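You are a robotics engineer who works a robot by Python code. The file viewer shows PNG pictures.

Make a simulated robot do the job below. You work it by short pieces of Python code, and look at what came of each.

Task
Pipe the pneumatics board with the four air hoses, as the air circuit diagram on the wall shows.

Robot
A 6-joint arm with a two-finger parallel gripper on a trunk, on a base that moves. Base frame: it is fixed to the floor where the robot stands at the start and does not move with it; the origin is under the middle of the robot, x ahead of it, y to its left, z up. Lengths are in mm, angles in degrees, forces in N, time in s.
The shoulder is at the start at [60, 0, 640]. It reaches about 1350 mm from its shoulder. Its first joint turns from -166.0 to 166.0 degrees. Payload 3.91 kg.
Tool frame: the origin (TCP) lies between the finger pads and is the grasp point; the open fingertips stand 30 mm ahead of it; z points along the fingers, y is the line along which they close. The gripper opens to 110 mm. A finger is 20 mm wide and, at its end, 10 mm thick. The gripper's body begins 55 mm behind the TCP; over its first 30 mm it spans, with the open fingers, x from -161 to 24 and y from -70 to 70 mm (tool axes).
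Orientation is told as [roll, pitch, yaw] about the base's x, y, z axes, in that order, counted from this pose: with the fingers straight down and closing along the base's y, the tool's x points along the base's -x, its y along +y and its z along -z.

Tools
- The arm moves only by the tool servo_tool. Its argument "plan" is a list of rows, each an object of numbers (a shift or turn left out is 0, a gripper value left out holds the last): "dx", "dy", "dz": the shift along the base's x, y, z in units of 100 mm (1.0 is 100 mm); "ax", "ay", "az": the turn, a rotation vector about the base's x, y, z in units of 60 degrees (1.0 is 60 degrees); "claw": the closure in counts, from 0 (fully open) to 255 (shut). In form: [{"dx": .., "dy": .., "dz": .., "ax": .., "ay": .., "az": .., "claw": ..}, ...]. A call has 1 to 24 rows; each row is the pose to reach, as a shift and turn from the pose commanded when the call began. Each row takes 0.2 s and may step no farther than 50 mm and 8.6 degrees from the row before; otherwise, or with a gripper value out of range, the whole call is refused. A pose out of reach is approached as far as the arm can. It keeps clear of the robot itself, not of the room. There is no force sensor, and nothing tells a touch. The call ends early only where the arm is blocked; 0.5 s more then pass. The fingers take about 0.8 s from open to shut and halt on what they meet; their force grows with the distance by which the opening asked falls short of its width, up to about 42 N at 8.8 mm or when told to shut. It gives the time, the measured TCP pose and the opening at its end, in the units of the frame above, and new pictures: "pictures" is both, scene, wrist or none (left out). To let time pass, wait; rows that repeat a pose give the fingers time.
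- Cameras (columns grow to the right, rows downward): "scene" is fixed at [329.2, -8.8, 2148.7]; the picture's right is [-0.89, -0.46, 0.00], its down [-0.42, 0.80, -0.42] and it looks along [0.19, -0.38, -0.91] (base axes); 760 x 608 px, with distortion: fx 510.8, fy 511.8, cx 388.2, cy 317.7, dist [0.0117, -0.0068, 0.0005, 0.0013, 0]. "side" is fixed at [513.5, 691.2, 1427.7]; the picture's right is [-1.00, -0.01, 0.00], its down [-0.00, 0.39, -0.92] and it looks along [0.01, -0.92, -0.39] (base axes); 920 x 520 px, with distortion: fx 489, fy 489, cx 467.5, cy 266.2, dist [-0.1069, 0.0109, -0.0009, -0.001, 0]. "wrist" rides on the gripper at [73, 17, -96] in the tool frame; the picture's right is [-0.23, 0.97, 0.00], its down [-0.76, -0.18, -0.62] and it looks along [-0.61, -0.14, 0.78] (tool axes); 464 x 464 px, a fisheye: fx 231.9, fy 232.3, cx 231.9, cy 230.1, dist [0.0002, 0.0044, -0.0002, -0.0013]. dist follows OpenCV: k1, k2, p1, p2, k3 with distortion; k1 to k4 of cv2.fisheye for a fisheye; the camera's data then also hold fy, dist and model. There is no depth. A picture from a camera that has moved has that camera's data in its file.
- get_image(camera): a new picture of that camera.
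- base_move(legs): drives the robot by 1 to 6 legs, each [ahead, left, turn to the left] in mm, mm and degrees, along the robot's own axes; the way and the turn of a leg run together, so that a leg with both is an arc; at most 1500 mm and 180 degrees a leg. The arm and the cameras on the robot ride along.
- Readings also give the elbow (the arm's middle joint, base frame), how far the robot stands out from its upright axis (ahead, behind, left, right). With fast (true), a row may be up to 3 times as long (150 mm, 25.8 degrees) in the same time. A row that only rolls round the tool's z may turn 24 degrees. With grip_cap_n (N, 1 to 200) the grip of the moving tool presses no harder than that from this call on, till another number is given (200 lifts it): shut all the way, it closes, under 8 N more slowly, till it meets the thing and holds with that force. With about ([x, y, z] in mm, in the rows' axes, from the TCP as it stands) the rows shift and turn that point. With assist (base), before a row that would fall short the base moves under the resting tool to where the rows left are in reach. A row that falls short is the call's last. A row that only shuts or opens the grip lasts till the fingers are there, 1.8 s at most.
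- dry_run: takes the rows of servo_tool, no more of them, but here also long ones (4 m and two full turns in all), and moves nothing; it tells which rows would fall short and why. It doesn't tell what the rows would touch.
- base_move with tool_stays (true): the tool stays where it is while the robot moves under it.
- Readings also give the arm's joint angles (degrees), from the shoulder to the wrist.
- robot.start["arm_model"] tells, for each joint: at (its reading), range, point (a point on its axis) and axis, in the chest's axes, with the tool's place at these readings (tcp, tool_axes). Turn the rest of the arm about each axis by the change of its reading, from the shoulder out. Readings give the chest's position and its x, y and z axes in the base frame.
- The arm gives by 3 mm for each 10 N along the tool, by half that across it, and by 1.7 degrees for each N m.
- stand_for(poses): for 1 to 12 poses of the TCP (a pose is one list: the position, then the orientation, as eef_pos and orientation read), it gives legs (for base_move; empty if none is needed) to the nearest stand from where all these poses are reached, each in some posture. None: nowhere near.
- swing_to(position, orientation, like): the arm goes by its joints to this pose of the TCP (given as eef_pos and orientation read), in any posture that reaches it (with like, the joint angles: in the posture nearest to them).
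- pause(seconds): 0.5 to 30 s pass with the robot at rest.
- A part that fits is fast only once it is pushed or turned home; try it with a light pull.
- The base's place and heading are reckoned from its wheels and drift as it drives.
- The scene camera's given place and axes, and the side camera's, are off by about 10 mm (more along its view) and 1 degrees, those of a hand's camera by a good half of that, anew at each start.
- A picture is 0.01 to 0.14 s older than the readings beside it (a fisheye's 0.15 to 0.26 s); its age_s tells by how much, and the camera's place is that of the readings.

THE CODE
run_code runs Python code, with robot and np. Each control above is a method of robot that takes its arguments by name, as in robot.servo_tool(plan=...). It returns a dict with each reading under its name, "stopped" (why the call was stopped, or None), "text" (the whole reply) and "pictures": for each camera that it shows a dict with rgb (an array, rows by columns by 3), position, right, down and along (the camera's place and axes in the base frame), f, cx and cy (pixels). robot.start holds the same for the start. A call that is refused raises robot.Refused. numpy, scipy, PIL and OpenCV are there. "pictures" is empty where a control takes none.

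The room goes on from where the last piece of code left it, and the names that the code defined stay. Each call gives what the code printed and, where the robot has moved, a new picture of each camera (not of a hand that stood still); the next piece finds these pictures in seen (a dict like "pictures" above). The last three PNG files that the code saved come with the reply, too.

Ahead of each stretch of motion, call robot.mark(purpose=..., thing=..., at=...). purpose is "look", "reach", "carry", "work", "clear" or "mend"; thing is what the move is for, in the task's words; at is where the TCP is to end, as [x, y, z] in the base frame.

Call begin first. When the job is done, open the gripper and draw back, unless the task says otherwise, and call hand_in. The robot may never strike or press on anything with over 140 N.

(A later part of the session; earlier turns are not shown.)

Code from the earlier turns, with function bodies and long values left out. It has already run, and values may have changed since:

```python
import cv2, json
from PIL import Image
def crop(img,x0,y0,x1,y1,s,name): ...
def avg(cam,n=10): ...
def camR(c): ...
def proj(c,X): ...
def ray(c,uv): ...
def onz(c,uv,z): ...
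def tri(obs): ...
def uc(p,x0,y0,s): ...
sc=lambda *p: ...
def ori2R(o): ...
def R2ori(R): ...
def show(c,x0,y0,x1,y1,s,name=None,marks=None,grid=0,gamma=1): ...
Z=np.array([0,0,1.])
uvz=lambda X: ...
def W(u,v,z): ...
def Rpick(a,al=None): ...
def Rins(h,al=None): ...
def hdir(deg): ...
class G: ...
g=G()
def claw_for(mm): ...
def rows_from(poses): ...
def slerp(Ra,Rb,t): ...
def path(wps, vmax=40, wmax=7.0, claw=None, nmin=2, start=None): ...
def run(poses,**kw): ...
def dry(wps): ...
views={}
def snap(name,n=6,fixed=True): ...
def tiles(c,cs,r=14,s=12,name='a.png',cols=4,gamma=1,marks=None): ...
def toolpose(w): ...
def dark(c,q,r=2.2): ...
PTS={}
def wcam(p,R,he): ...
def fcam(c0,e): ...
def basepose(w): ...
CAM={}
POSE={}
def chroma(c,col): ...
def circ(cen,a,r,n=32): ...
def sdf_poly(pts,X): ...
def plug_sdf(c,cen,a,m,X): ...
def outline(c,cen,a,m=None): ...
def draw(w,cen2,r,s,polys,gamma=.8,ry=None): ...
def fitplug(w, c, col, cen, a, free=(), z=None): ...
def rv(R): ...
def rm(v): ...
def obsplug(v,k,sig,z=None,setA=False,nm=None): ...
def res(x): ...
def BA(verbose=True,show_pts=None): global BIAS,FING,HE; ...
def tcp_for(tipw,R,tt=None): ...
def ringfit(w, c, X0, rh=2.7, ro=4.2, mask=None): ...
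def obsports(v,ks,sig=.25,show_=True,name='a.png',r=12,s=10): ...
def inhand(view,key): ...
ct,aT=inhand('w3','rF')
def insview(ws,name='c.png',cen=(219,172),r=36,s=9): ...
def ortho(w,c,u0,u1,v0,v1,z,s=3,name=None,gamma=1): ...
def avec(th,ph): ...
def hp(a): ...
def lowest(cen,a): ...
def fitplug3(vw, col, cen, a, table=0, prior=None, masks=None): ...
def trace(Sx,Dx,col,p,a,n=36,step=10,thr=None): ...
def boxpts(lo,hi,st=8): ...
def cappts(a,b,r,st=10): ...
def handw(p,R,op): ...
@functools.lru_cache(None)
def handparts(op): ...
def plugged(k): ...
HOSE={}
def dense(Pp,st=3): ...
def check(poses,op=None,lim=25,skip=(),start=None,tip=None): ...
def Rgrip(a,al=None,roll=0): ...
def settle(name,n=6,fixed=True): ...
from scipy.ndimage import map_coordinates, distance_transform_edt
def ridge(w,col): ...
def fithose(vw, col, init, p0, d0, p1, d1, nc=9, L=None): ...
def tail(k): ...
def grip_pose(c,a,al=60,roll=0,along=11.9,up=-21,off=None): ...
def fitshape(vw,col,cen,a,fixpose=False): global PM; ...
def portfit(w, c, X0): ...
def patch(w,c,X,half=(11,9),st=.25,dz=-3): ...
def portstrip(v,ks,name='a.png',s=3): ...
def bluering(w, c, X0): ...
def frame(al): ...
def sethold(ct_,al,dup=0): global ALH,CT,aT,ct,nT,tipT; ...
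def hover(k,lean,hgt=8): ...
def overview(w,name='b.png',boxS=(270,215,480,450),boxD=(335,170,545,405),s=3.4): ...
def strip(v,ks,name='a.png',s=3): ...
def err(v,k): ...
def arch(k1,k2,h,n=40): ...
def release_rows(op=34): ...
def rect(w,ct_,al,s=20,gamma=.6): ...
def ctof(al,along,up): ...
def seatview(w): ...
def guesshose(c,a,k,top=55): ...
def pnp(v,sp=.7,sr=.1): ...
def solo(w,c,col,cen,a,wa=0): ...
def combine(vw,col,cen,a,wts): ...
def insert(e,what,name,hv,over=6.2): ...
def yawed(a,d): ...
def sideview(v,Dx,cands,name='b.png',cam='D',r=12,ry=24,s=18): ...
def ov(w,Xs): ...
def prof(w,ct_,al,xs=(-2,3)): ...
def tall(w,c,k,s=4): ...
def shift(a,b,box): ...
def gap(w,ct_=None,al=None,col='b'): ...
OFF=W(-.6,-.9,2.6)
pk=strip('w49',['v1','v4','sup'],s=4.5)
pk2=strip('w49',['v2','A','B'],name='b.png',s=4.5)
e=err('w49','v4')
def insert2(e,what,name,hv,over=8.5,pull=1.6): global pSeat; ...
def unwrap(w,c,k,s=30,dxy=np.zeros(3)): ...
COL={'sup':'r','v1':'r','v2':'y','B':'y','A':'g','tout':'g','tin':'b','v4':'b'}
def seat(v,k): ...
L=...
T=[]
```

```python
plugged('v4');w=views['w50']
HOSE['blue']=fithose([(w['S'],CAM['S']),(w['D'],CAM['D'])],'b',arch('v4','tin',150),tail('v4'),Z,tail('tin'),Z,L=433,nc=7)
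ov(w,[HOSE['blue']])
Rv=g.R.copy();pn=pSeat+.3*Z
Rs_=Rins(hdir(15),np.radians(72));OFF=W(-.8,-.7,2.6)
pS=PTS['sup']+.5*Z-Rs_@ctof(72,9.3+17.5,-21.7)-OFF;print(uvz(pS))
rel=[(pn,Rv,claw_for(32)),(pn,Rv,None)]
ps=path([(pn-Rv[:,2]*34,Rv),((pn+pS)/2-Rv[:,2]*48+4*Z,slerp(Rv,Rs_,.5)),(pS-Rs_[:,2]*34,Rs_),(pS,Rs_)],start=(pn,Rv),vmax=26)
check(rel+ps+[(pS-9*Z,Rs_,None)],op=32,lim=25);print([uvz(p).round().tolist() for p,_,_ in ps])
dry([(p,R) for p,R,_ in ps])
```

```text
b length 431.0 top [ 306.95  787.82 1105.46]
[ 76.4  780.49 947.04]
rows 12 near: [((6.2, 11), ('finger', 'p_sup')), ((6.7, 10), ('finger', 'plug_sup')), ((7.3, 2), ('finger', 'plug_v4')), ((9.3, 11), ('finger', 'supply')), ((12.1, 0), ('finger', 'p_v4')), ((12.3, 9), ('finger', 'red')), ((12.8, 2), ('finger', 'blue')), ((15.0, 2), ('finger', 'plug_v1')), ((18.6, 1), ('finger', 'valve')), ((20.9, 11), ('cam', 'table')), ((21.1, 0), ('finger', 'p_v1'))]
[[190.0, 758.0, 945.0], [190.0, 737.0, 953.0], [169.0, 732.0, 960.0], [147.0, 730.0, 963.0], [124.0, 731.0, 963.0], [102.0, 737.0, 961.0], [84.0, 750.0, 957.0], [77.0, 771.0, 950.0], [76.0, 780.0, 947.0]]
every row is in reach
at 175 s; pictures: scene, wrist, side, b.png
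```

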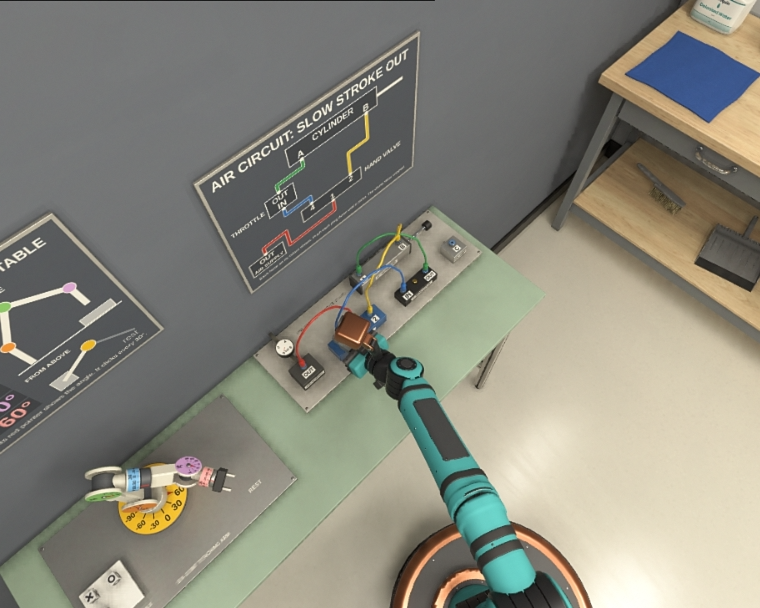

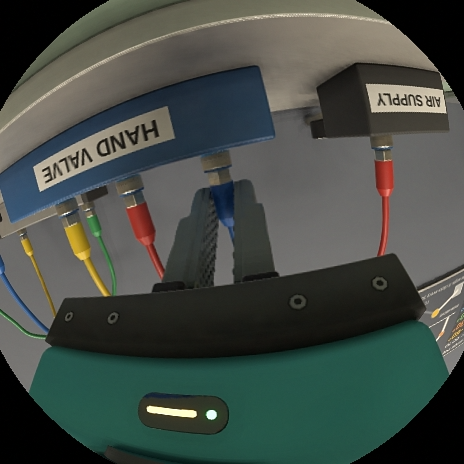

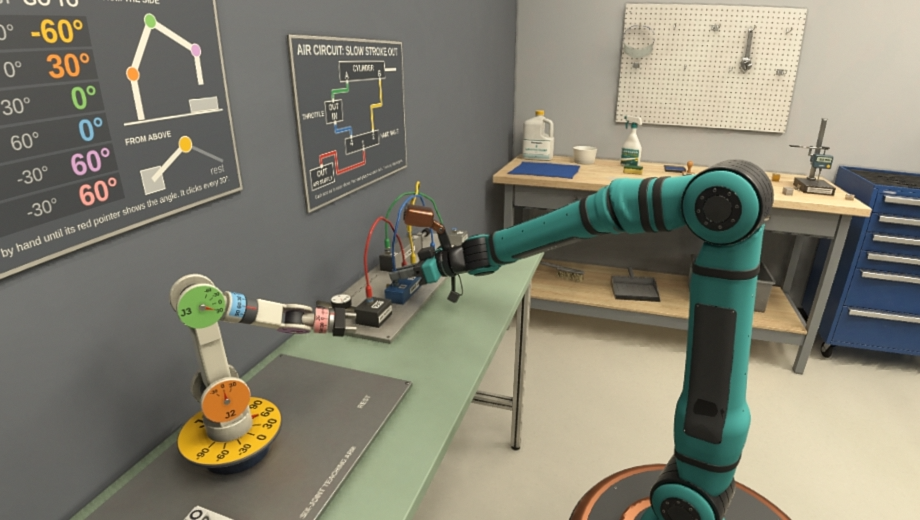

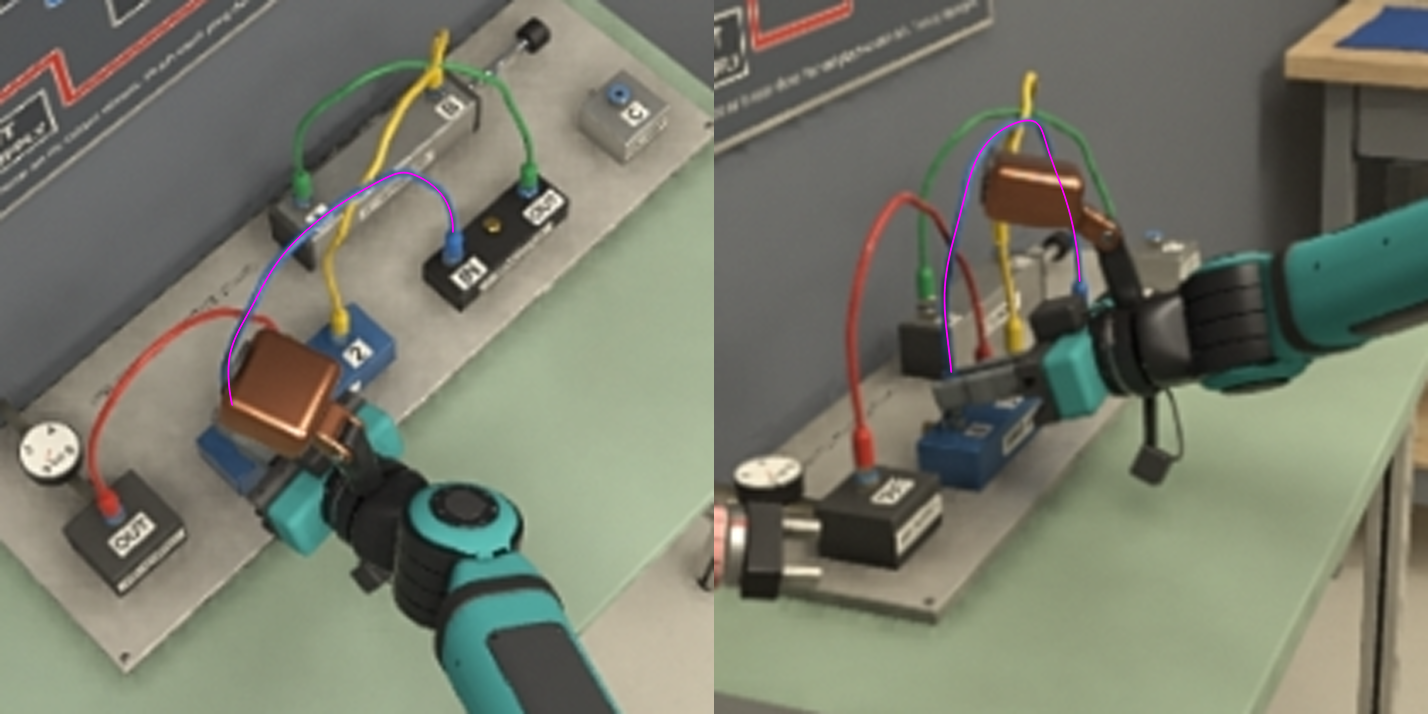

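```python
robot.mark(purpose='clear',thing='blue air hose plug in hand valve port 4',at=ps[1][0].tolist())
run(rel+ps[:2])
robot.mark(purpose='reach',thing='red air hose plug in air supply OUT',at=(pS+OFF).tolist())
run(ps[2:])
w=settle('w51',n=12);w['contact']=True
for k in ('sup','v4','v1'): print(k,seat('w51',k)[:2])
Image.fromarray(np.hstack([rect(views['w50'],ct,ALH,s=18),rect(w,ct,ALH,s=18)])).save('a.png')
Image.fromarray(np.hstack([tall(w,CAM['w51'],k) for k in ('v1','v4','sup')])).save('b.png')
```

```text
t 176.6 uvz [188.78 736.36 955.  ] meas-cmd [-1.44 -0.33  1.82] [-0.05  0.22 -0.14] open 32.4 j [42.4, -1.9, 0.0, 119.6, 102.8, 29.1, -114.9]  
t 178.4 uvz [ 78.95 780.23 949.4 ] meas-cmd [ 2.55 -0.26  2.36] [ 0.19 -0.01  0.03] open 32.4 j [32.8, 0.1, 0.0, 118.1, 103.8, 29.7, -115.9]  
w51 cam in tool [ 73.91  17.18 -95.27] cam in cmd tool [ 71.9   15.06 -96.57] rot [-0.03 -0.05 -0.09]
  eef [ 78.89 780.42 949.5 ] eef-cmd [ 2.49 -0.07  2.46] cam-cmd [2.18 0.29 1.31] open 32.4
sup (np.float64(9.666666666666632), np.float64(0.06009252125773294))
v4 (np.float64(9.249999999999968), np.float64(0.06821127309893683))
v1 (np.float64(8.999999999999968), np.float64(1.617477245246087))
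at 179 s; pictures: scene, wrist, side, a.png, b.png
```

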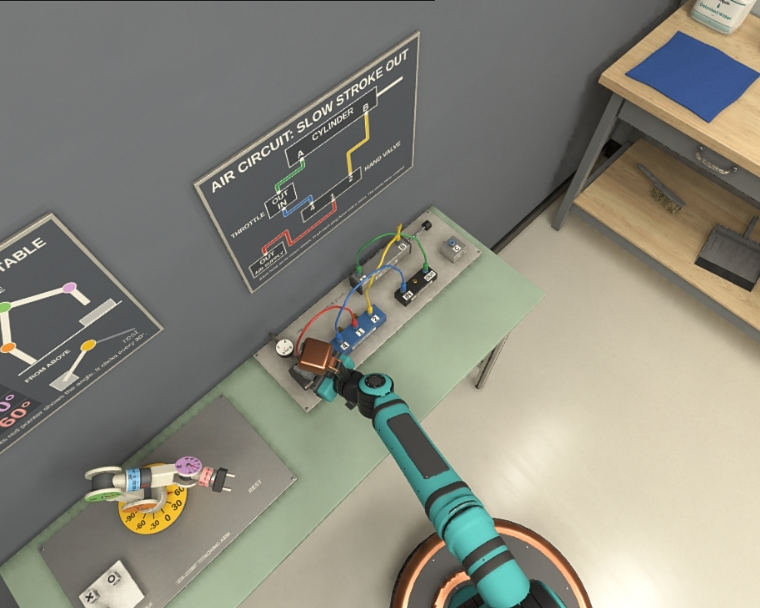

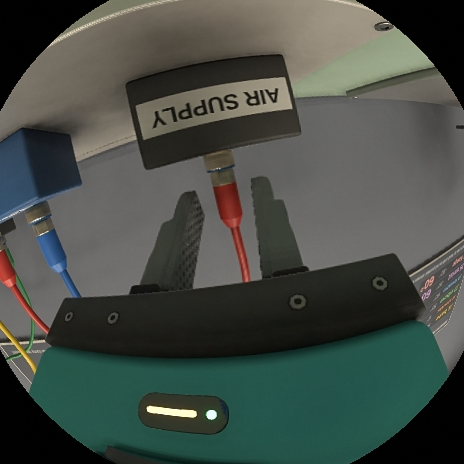

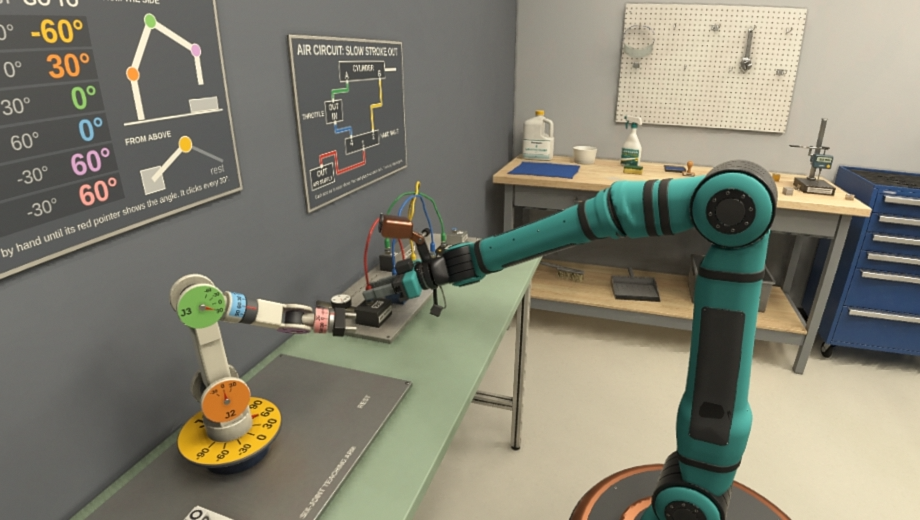

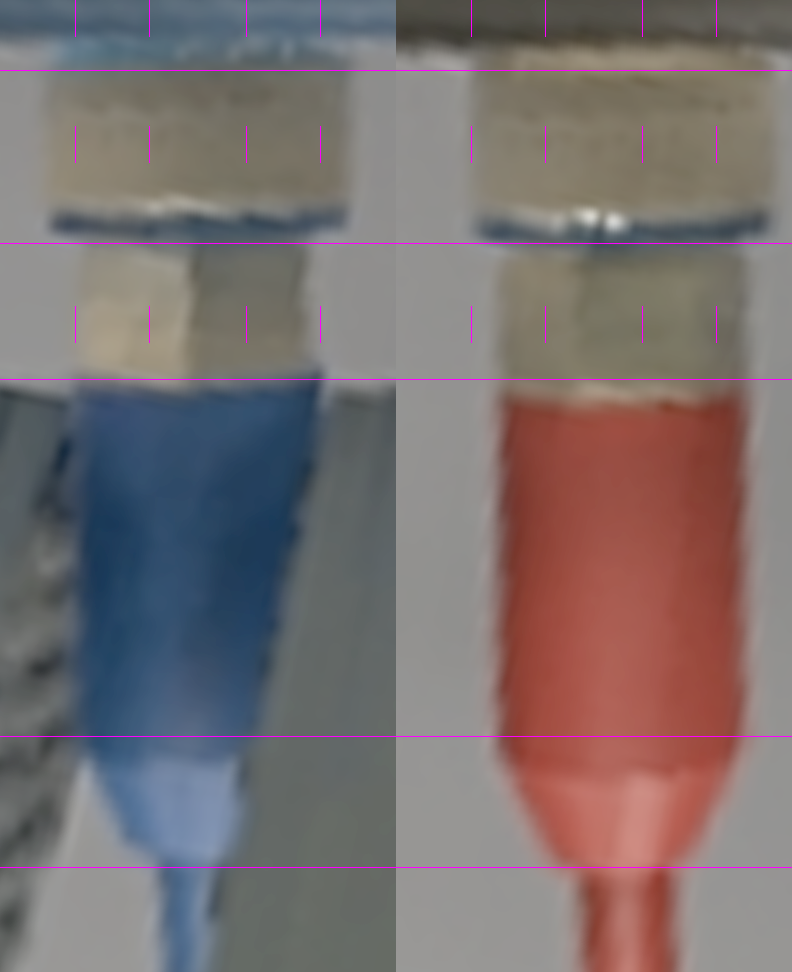

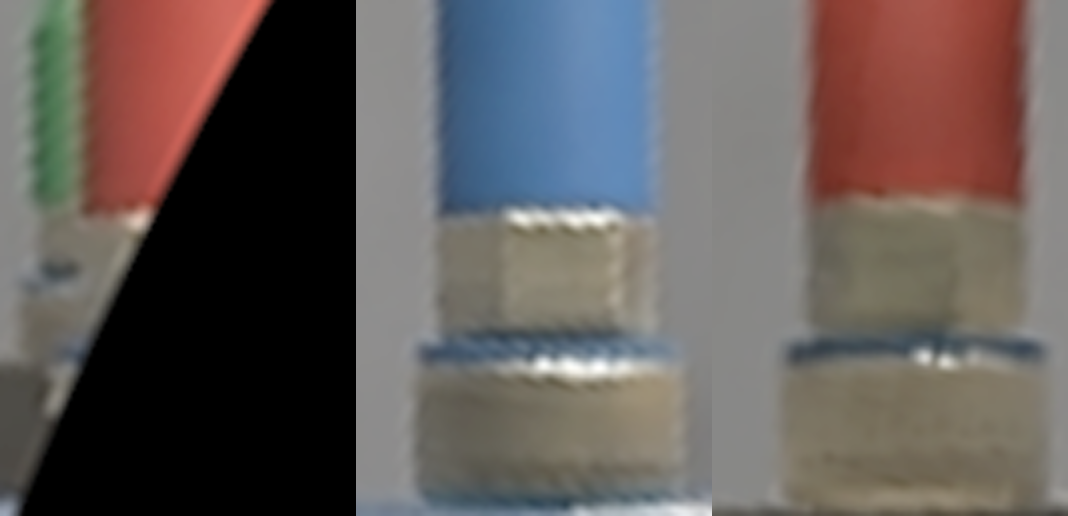

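```python
pS2=g.p+1.6*Rs_[:,1]
robot.mark(purpose='work',thing='red air hose plug into air supply OUT',at=(pS2+OFF-.6*Z).tolist())
run([(pS2,Rs_,claw_for(24)),(pS2,Rs_,255)])
if 10<g.last['opening']<15:
    run([(pS2-3.5*Z,Rs_,None),(pS2-6.5*Z,Rs_,None),(pS2-8.5*Z,Rs_,None)])
    w=settle('w52',n=12,fixed=False);w['contact']=True
    for k in ('sup','v4'): print(k,seat('w52',k)[:2])
    Image.fromarray(np.hstack([rect(views[k],ct,ALH,s=18)[:520] for k in ('w50','w51','w52')])).save('a.png')
```

```text
t 179.8 uvz [ 76.73 779.64 950.3 ] meas-cmd [ 1.88 -0.44  3.26] [ 0.19 -0.01 -0.27] open 12.4 j [32.7, 0.0, 0.0, 118.2, 104.0, 29.6, -115.9]  
t 180.8 uvz [ 76.98 779.5  948.5 ] meas-cmd [ 2.13 -0.57  9.96] [-0.31 -1.09 -0.2 ] open 12.4 j [32.5, 0.1, 0.0, 118.7, 107.2, 29.7, -119.4]  
w52 cam in tool [ 72.9   17.8  -95.87] cam in cmd tool [ 65.83  16.68 -98.27] rot [ 0.03 -0.1  -0.07]
  eef [ 76.89 779.47 948.5 ] eef-cmd [ 2.03 -0.6   9.96] cam-cmd [ 1.07 -0.62  9.87] open 12.4
sup (np.float64(8.866666666666635), np.float64(0.1731549562931673))
v4 (np.float64(9.216666666666633), np.float64(0.08620067027323804))
at 181 s; pictures: scene, wrist, side, a.png
```

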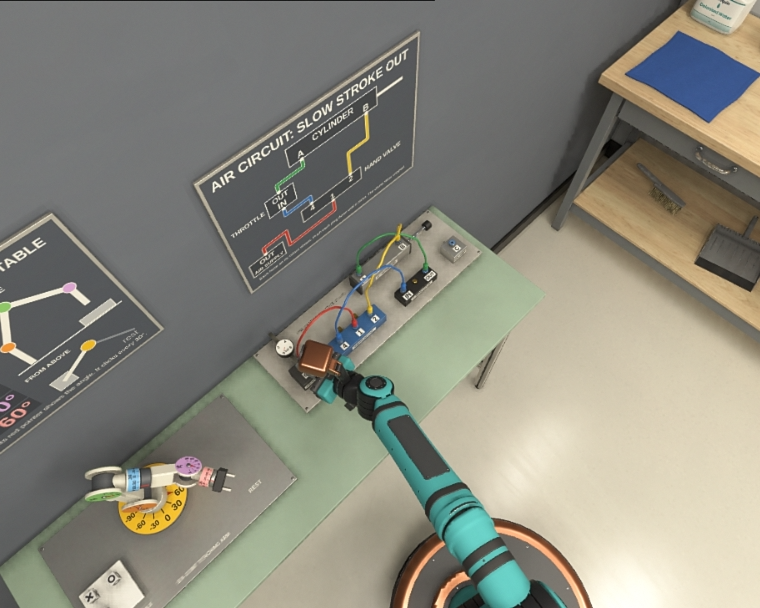

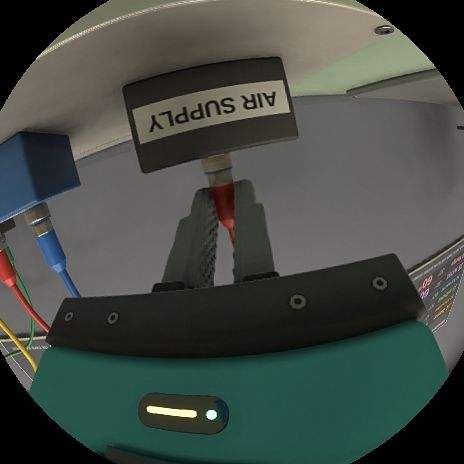

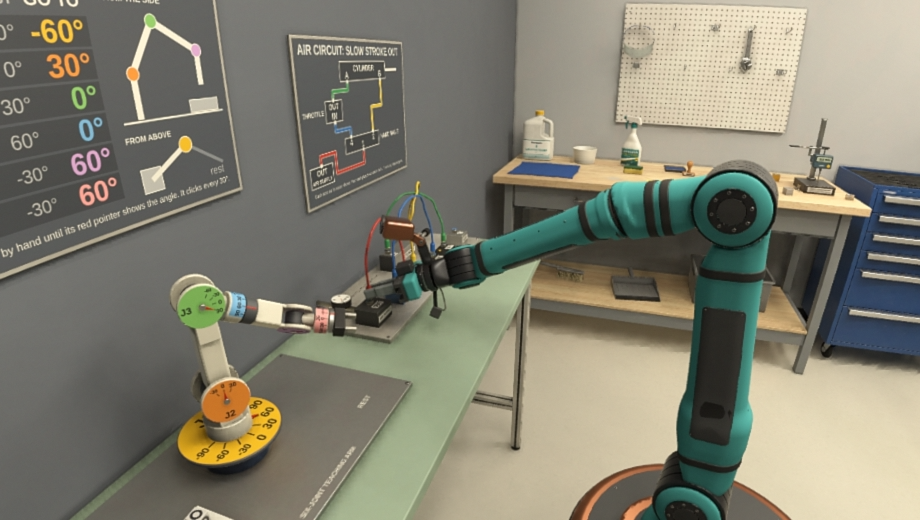

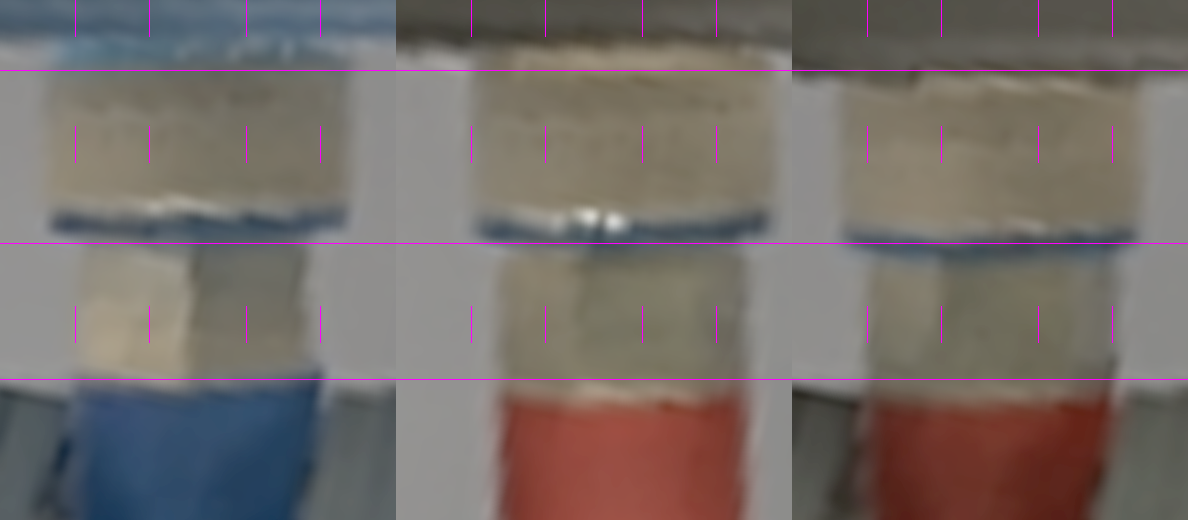

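```python
order=list(views.keys())
first={'sup':'w14','v1':'w9','tout':'w19','A':'w24','v2':'w27','B':'w32','tin':'w42','v4':'w50'}
for k in ('tout','A','v2','B','v1','sup','tin'):
    out=[]
    for v in order[order.index(first[k]):]:
        if v not in CAM: continue
        c=CAM[v];d=PTS[k]+5*Z-c['position'];n=np.linalg.norm(d);el=np.degrees(np.arcsin(-d[2]/n));q=proj(c,PTS[k]+5*Z)[0]
        if n>380 or el>20 or np.degrees(np.arccos(d@c['along']/n))>55 or q[1]>262: continue
        try:
            m,sd,_=seat(v,k)
            if sd<.35: out.append(f'{v}:{n:.0f}mm,{el:.0f}°:{m:.2f}')
        except Exception as ex: pass
    print(k,'  '.join(out))
```

```text
tout w19:142mm,7°:10.08  w20:356mm,20°:10.83  w34:174mm,10°:9.80  w35:173mm,5°:9.87  w36:174mm,4°:10.03  w37:172mm,4°:10.03  w39:173mm,5°:9.98  w40_0:173mm,4°:10.02  w40_1:173mm,4°:9.98  w40_2:173mm,3°:10.00  w40_3:173mm,3°:10.03  w41_0:173mm,4°:9.93  w41_1:173mm,5°:10.02  w42:142mm,5°:10.07  w43:141mm,4°:9.07  w44:141mm,5°:9.20  w45:141mm,7°:11.73  w46:141mm,4°:9.12
A w24:138mm,-2°:9.25  w26:252mm,4°:9.75  w27:251mm,0°:9.92  w31:253mm,5°:9.68  w32:253mm,2°:9.83  w34:259mm,2°:9.77  w35:259mm,-1°:10.02  w36:260mm,-2°:9.87  w37:260mm,-1°:9.90  w39:260mm,-0°:10.08  w40_0:261mm,-1°:9.97  w40_1:259mm,-2°:9.75  w40_2:260mm,-2°:10.02  w40_3:260mm,-2°:9.77  w41_0:259mm,-1°:9.97  w41_1:259mm,-1°:9.82  w49:299mm,-2°:10.05  w50:298mm,-5°:10.00
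v2 w27:142mm,5°:8.77  w34:184mm,7°:9.20  w35:183mm,2°:9.23  w36:184mm,1°:9.25  w37:184mm,2°:9.37  w39:184mm,3°:9.15  w40_0:185mm,2°:9.33  w40_1:183mm,1°:9.20  w40_2:184mm,1°:9.30  w40_3:184mm,1°:9.27  w41_0:184mm,2°:9.37  w41_1:183mm,3°:9.27  w49:180mm,1°:9.30  w50:179mm,-5°:9.32
B w32:141mm,3°:9.02  w34:276mm,2°:9.85  w35:276mm,-1°:9.67  w36:277mm,-2°:9.82  w37:276mm,-1°:9.72  w39:276mm,-0°:9.65  w40_0:277mm,-1°:9.88  w40_1:276mm,-2°:9.77  w40_2:277mm,-2°:9.63  w40_3:277mm,-2°:9.93  w41_0:276mm,-1°:9.63  w41_1:276mm,-1°:9.60
v1 w9:142mm,4°:8.82  w10:339mm,20°:9.58  w13:274mm,5°:9.37  w14:272mm,2°:9.58  w26:158mm,10°:8.95  w27:155mm,5°:8.93  w34:220mm,6°:9.17  w35:219mm,2°:9.27  w36:220mm,1°:9.28  w37:220mm,2°:9.37  w39:220mm,2°:9.28  w40_0:221mm,2°:9.27  w40_1:219mm,1°:9.20  w40_2:220mm,1°:9.27  w40_3:220mm,1°:9.23  w41_0:220mm,2°:9.23  w41_1:219mm,2°:9.22  w49:149mm,1°:9.07  w50:148mm,-6°:8.98
sup w14:135mm,1°:9.15  w26:280mm,5°:10.05  w27:279mm,2°:10.17  w49:178mm,-1°:9.83  w50:179mm,-6°:9.75  w51:134mm,-6°:9.67  w52:135mm,-8°:8.87
tin w42:161mm,4°:9.13  w43:160mm,3°:9.13  w44:160mm,5°:9.17  w45:160mm,6°:9.08  w46:160mm,3°:9.20
at 181 s; pictures: none, as the robot has not moved
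```

```python
pn=pS2-1.0*Z
rel=[(pn-2.5*Z,Rs_,None),(pn,Rs_,None),(pn,Rs_,claw_for(34)),(pn,Rs_,None)]
pe=pn-Rs_[:,2]*215+35*Z
ps=path([(pn-Rs_[:,2]*50,Rs_),(pe,Rs_)],start=(pn,Rs_),vmax=38)
n=len(ps);ps=[(p,R,None if i<2 else claw_for(34)*(1-(i-1)/(n-2))) for i,(p,R,_) in enumerate(ps)]
check(rel+ps,lim=20);print(uvz(pe))
robot.mark(purpose='clear',thing='red air hose plug in air supply OUT',at=pe.tolist())
run(rel+ps)
w=settle('w53',n=12)
S2=avg('scene',8);D2=avg('side',8)
Image.fromarray(show(S2,180,20,500,430,3.2)).save('a.png')
Image.fromarray(show(D2,335,165,500,355,6)).save('b.png')
show(w,0,0,464,330,3,'c.png')
for k in ('sup','v4','v1','v2'): print(k,round(np.linalg.norm(CAM['w53']['position']-PTS[k])),seat('w53',k)[:2])
```

```text
rows 12 near: [((-3.1, 0), ('finger', 'plug_sup')), ((2.7, 0), ('finger', 'p_sup')), ((3.6, 1), ('finger', 'red')), ((11.5, 0), ('finger', 'supply'))]
[ 127.78  582.57 1047.48]
t 184.5 uvz [ 127.18  581.23 1050.1 ] meas-cmd [-0.6  -1.34  2.62] [-0.15  0.11  0.28] open 109.8 j [47.9, -19.3, 0.0, 124.7, 80.0, 43.6, -93.9]  
w53 cam in tool [ 73.6   17.82 -95.97] cam in cmd tool [ 71.39  18.14 -98.12] rot [-0.02  0.24 -0.1 ]
  eef [ 127.3   581.17 1050.1 ] eef-cmd [-0.47 -1.4   2.62] cam-cmd [-1.19 -1.96  2.56] open 109.8
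sup 350 (np.float64(10.033333333333298), np.float64(0.046955948623269184))
v4 339 (np.float64(10.033333333333298), np.float64(0.38432841858667216))
v1 351 (np.float64(9.599999999999966), np.float64(0.16562172428626434))
v2 371 (np.float64(9.3833333333333), np.float64(0.14695993407123614))
at 185 s; pictures: scene, wrist, side, a.png, b.png, c.png
```

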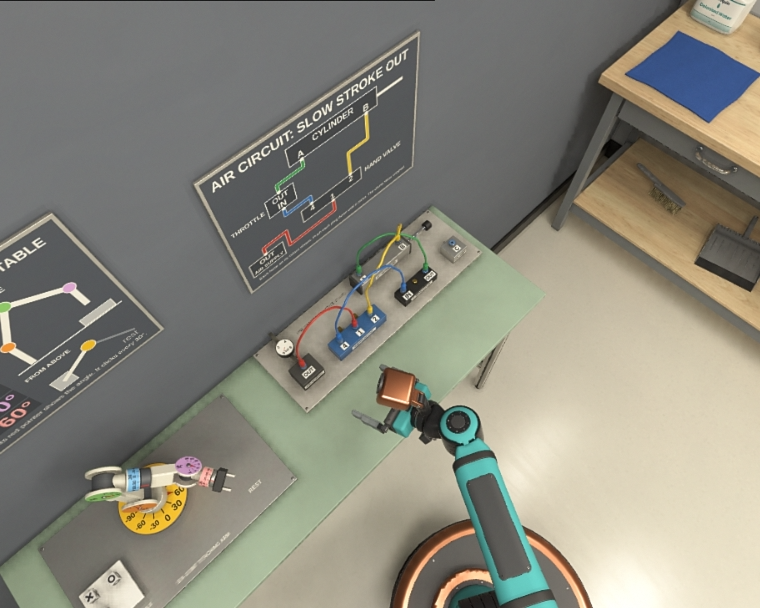

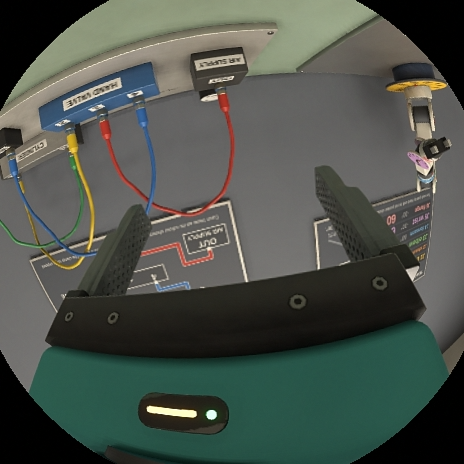

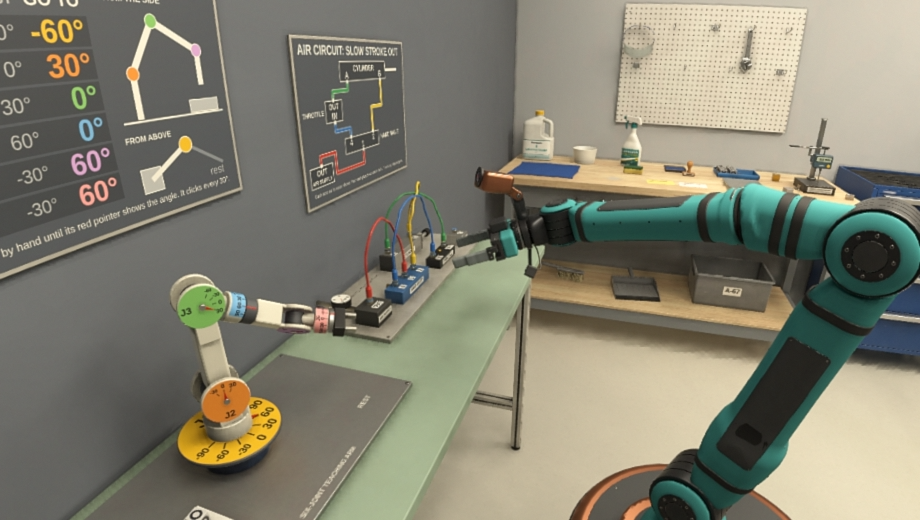

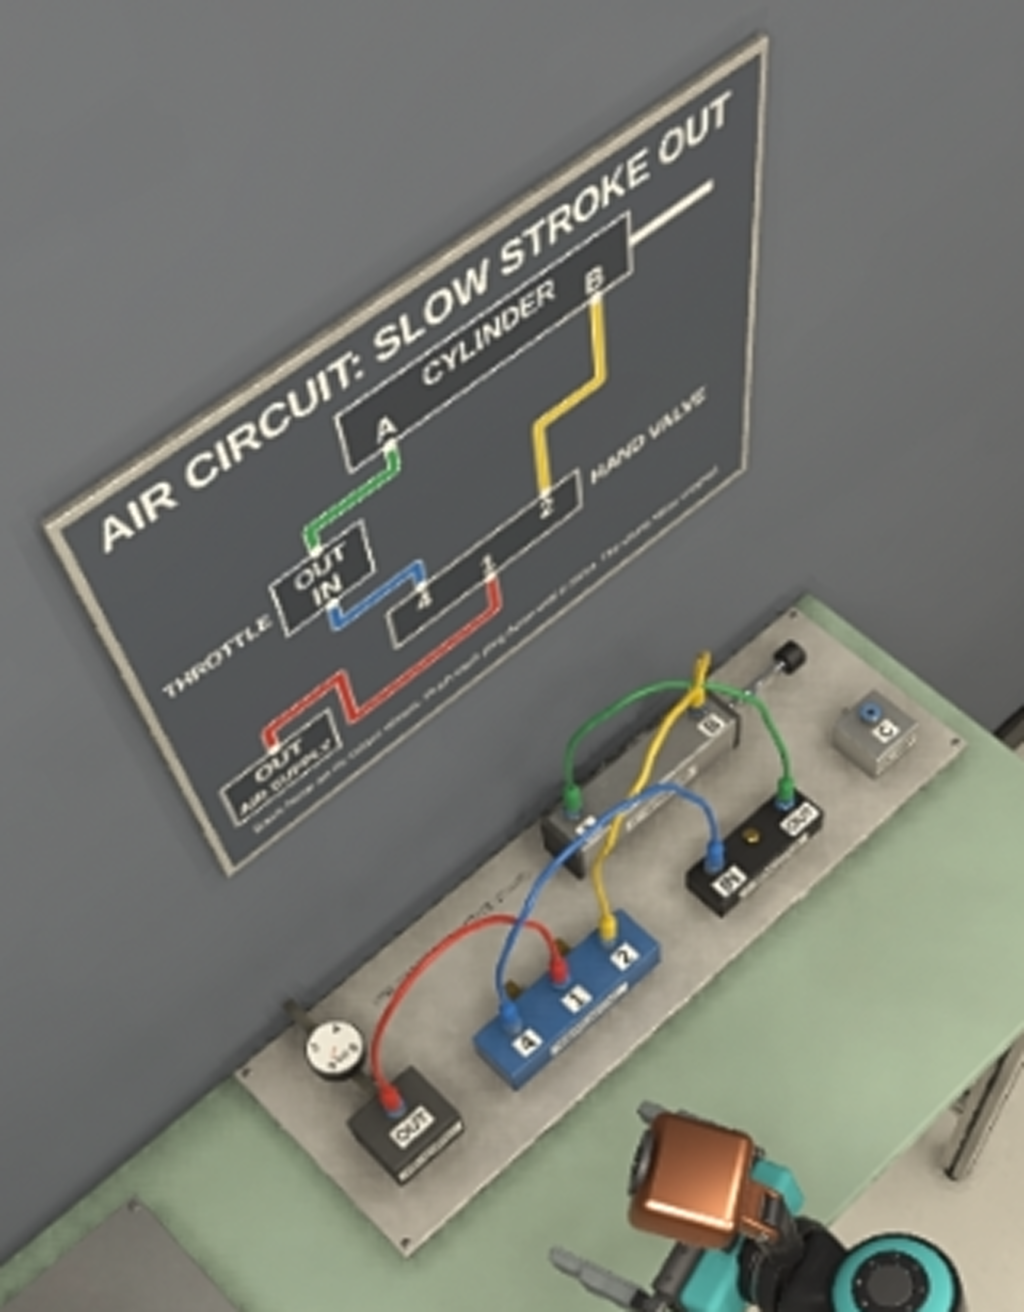

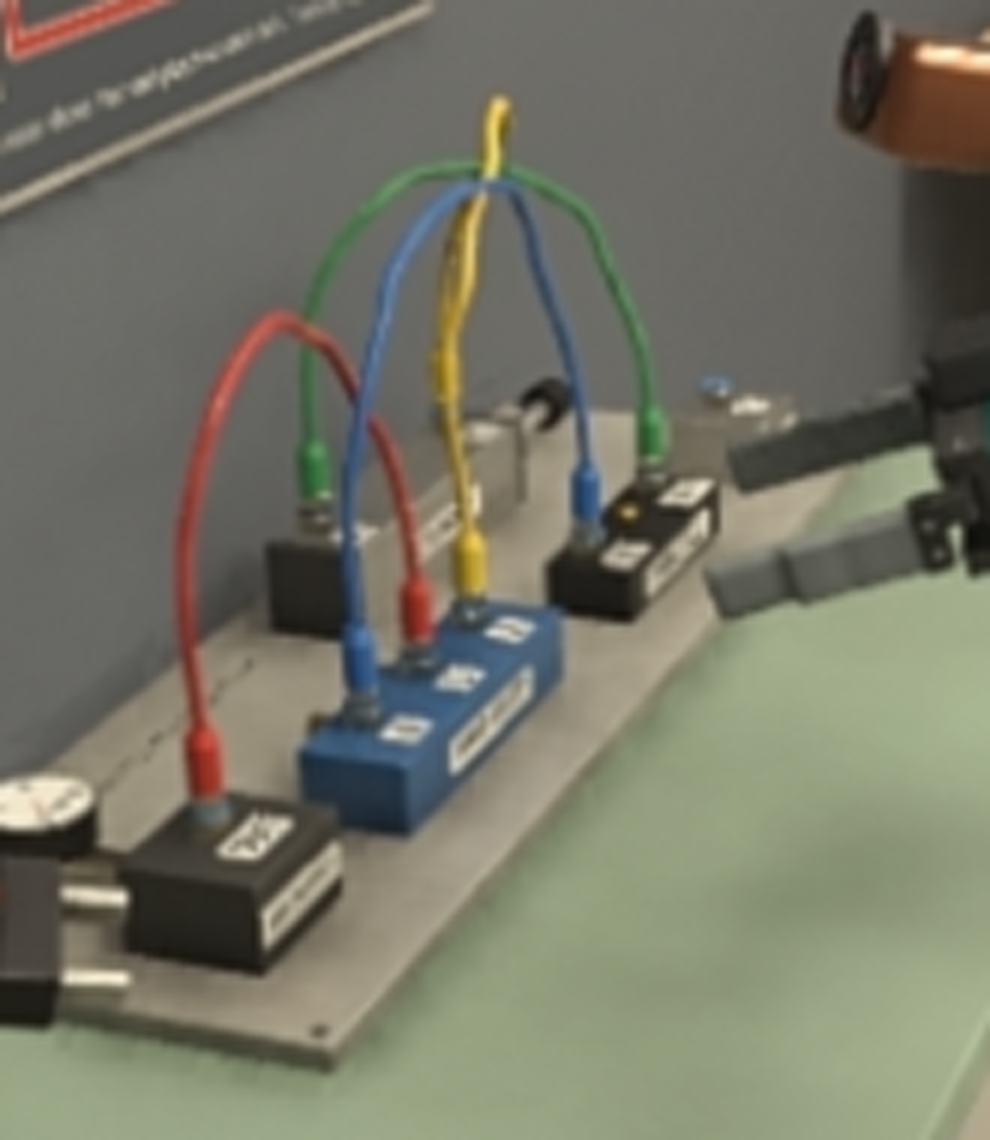

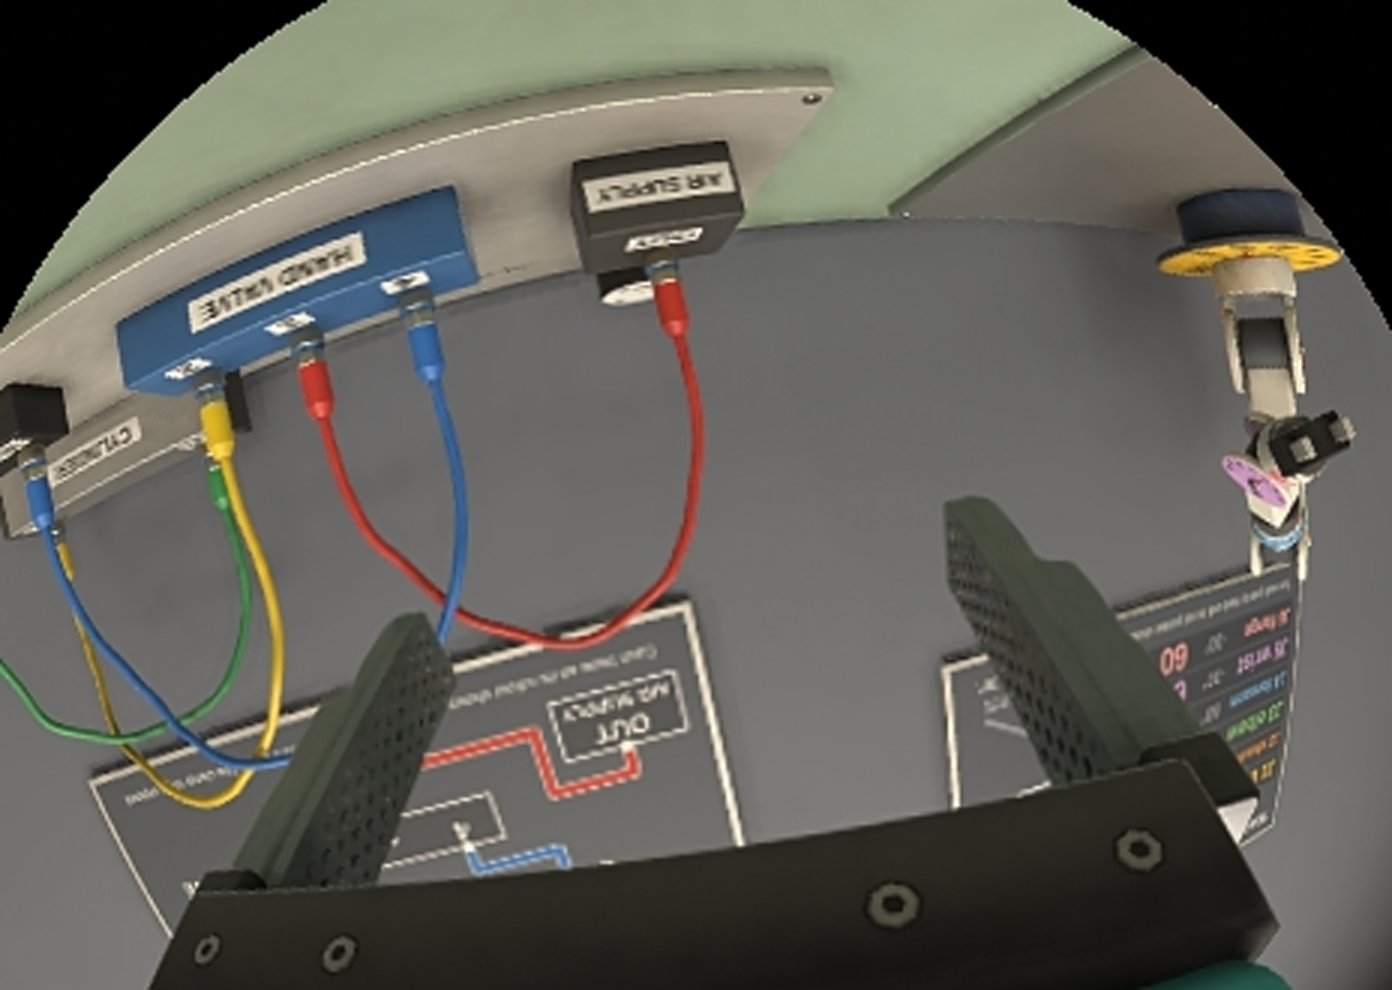

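```python
D3=avg('side',24)
def dz(A,Bq,k):
    c=CAM['D'];q=proj(c,PTS[k]+19*Z)[0];v=proj(c,PTS[k]+20*Z)[0]-q;ext=17*np.linalg.norm(v)
    a=chroma(A,COL[k]);b=chroma(Bq,COL[k]);a=cv2.GaussianBlur(a.astype(np.float32),(0,0),.7);b=cv2.GaussianBlur(b.astype(np.float32),(0,0),.7)
    ys,xs=np.mgrid[-ext:ext:.5,-1.5:1.6:.5];ys=ys+q[1];xs=xs+q[0];ref=map_coordinates(a,[ys,xs],order=3).ravel();best=[]
    for d in np.arange(-2.5,2.51,.05):
        s=map_coordinates(b,[ys+v[1]*d,xs+v[0]*d],order=3).ravel();best.append((1-np.corrcoef(ref,s)[0,1],d))
    return round(min(best)[1],2)
for k,vs in (('sup',('w32','w33','w35','w42','w47','w50')),('tout',('w27','w28','w29','w32','w47','w50')),('v1',('w32','w33','w35')),('A',('w27','w32','w35')),('tin',('w42','w46','w51'))):
    print(k,[(v,dz(views[v]['D'],D3,k)) for v in vs if 'D' in views[v]])
Image.fromarray(np.hstack([tall(views['w53'],CAM['w53'],k,s=3.2) for k in ('tin','v2','v1','v4','sup')])).save('a.png')
```

```text
sup [('w32', np.float64(-0.35)), ('w33', np.float64(-0.45)), ('w35', np.float64(-0.6)), ('w42', np.float64(-0.4)), ('w47', np.float64(-0.15)), ('w50', np.float64(-0.4))]
tout [('w27', np.float64(2.5)), ('w28', np.float64(2.5)), ('w29', np.float64(2.5)), ('w32', np.float64(-0.0)), ('w47', np.float64(-2.5)), ('w50', np.float64(2.5))]
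v1 [('w32', np.float64(-0.15)), ('w33', np.float64(-0.15)), ('w35', np.float64(-0.15))]
A [('w27', np.float64(0.05)), ('w32', np.float64(-0.15)), ('w35', np.float64(0.05))]
tin [('w42', np.float64(-0.2)), ('w46', np.float64(-0.25)), ('w51', np.float64(-0.35))]
at 185 s; pictures: a.png
```

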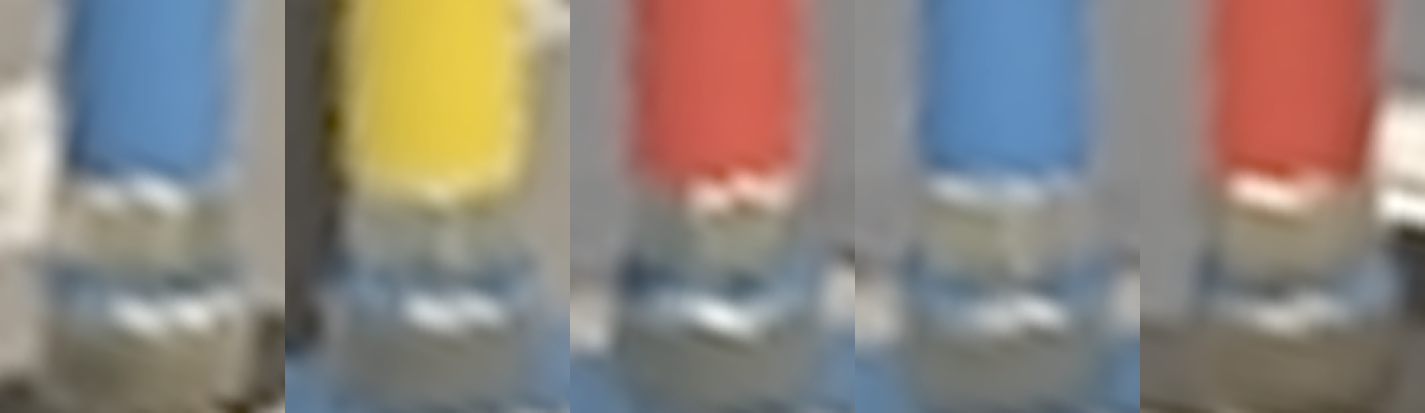

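Request:
hand_in()

```text
Handed in.
```

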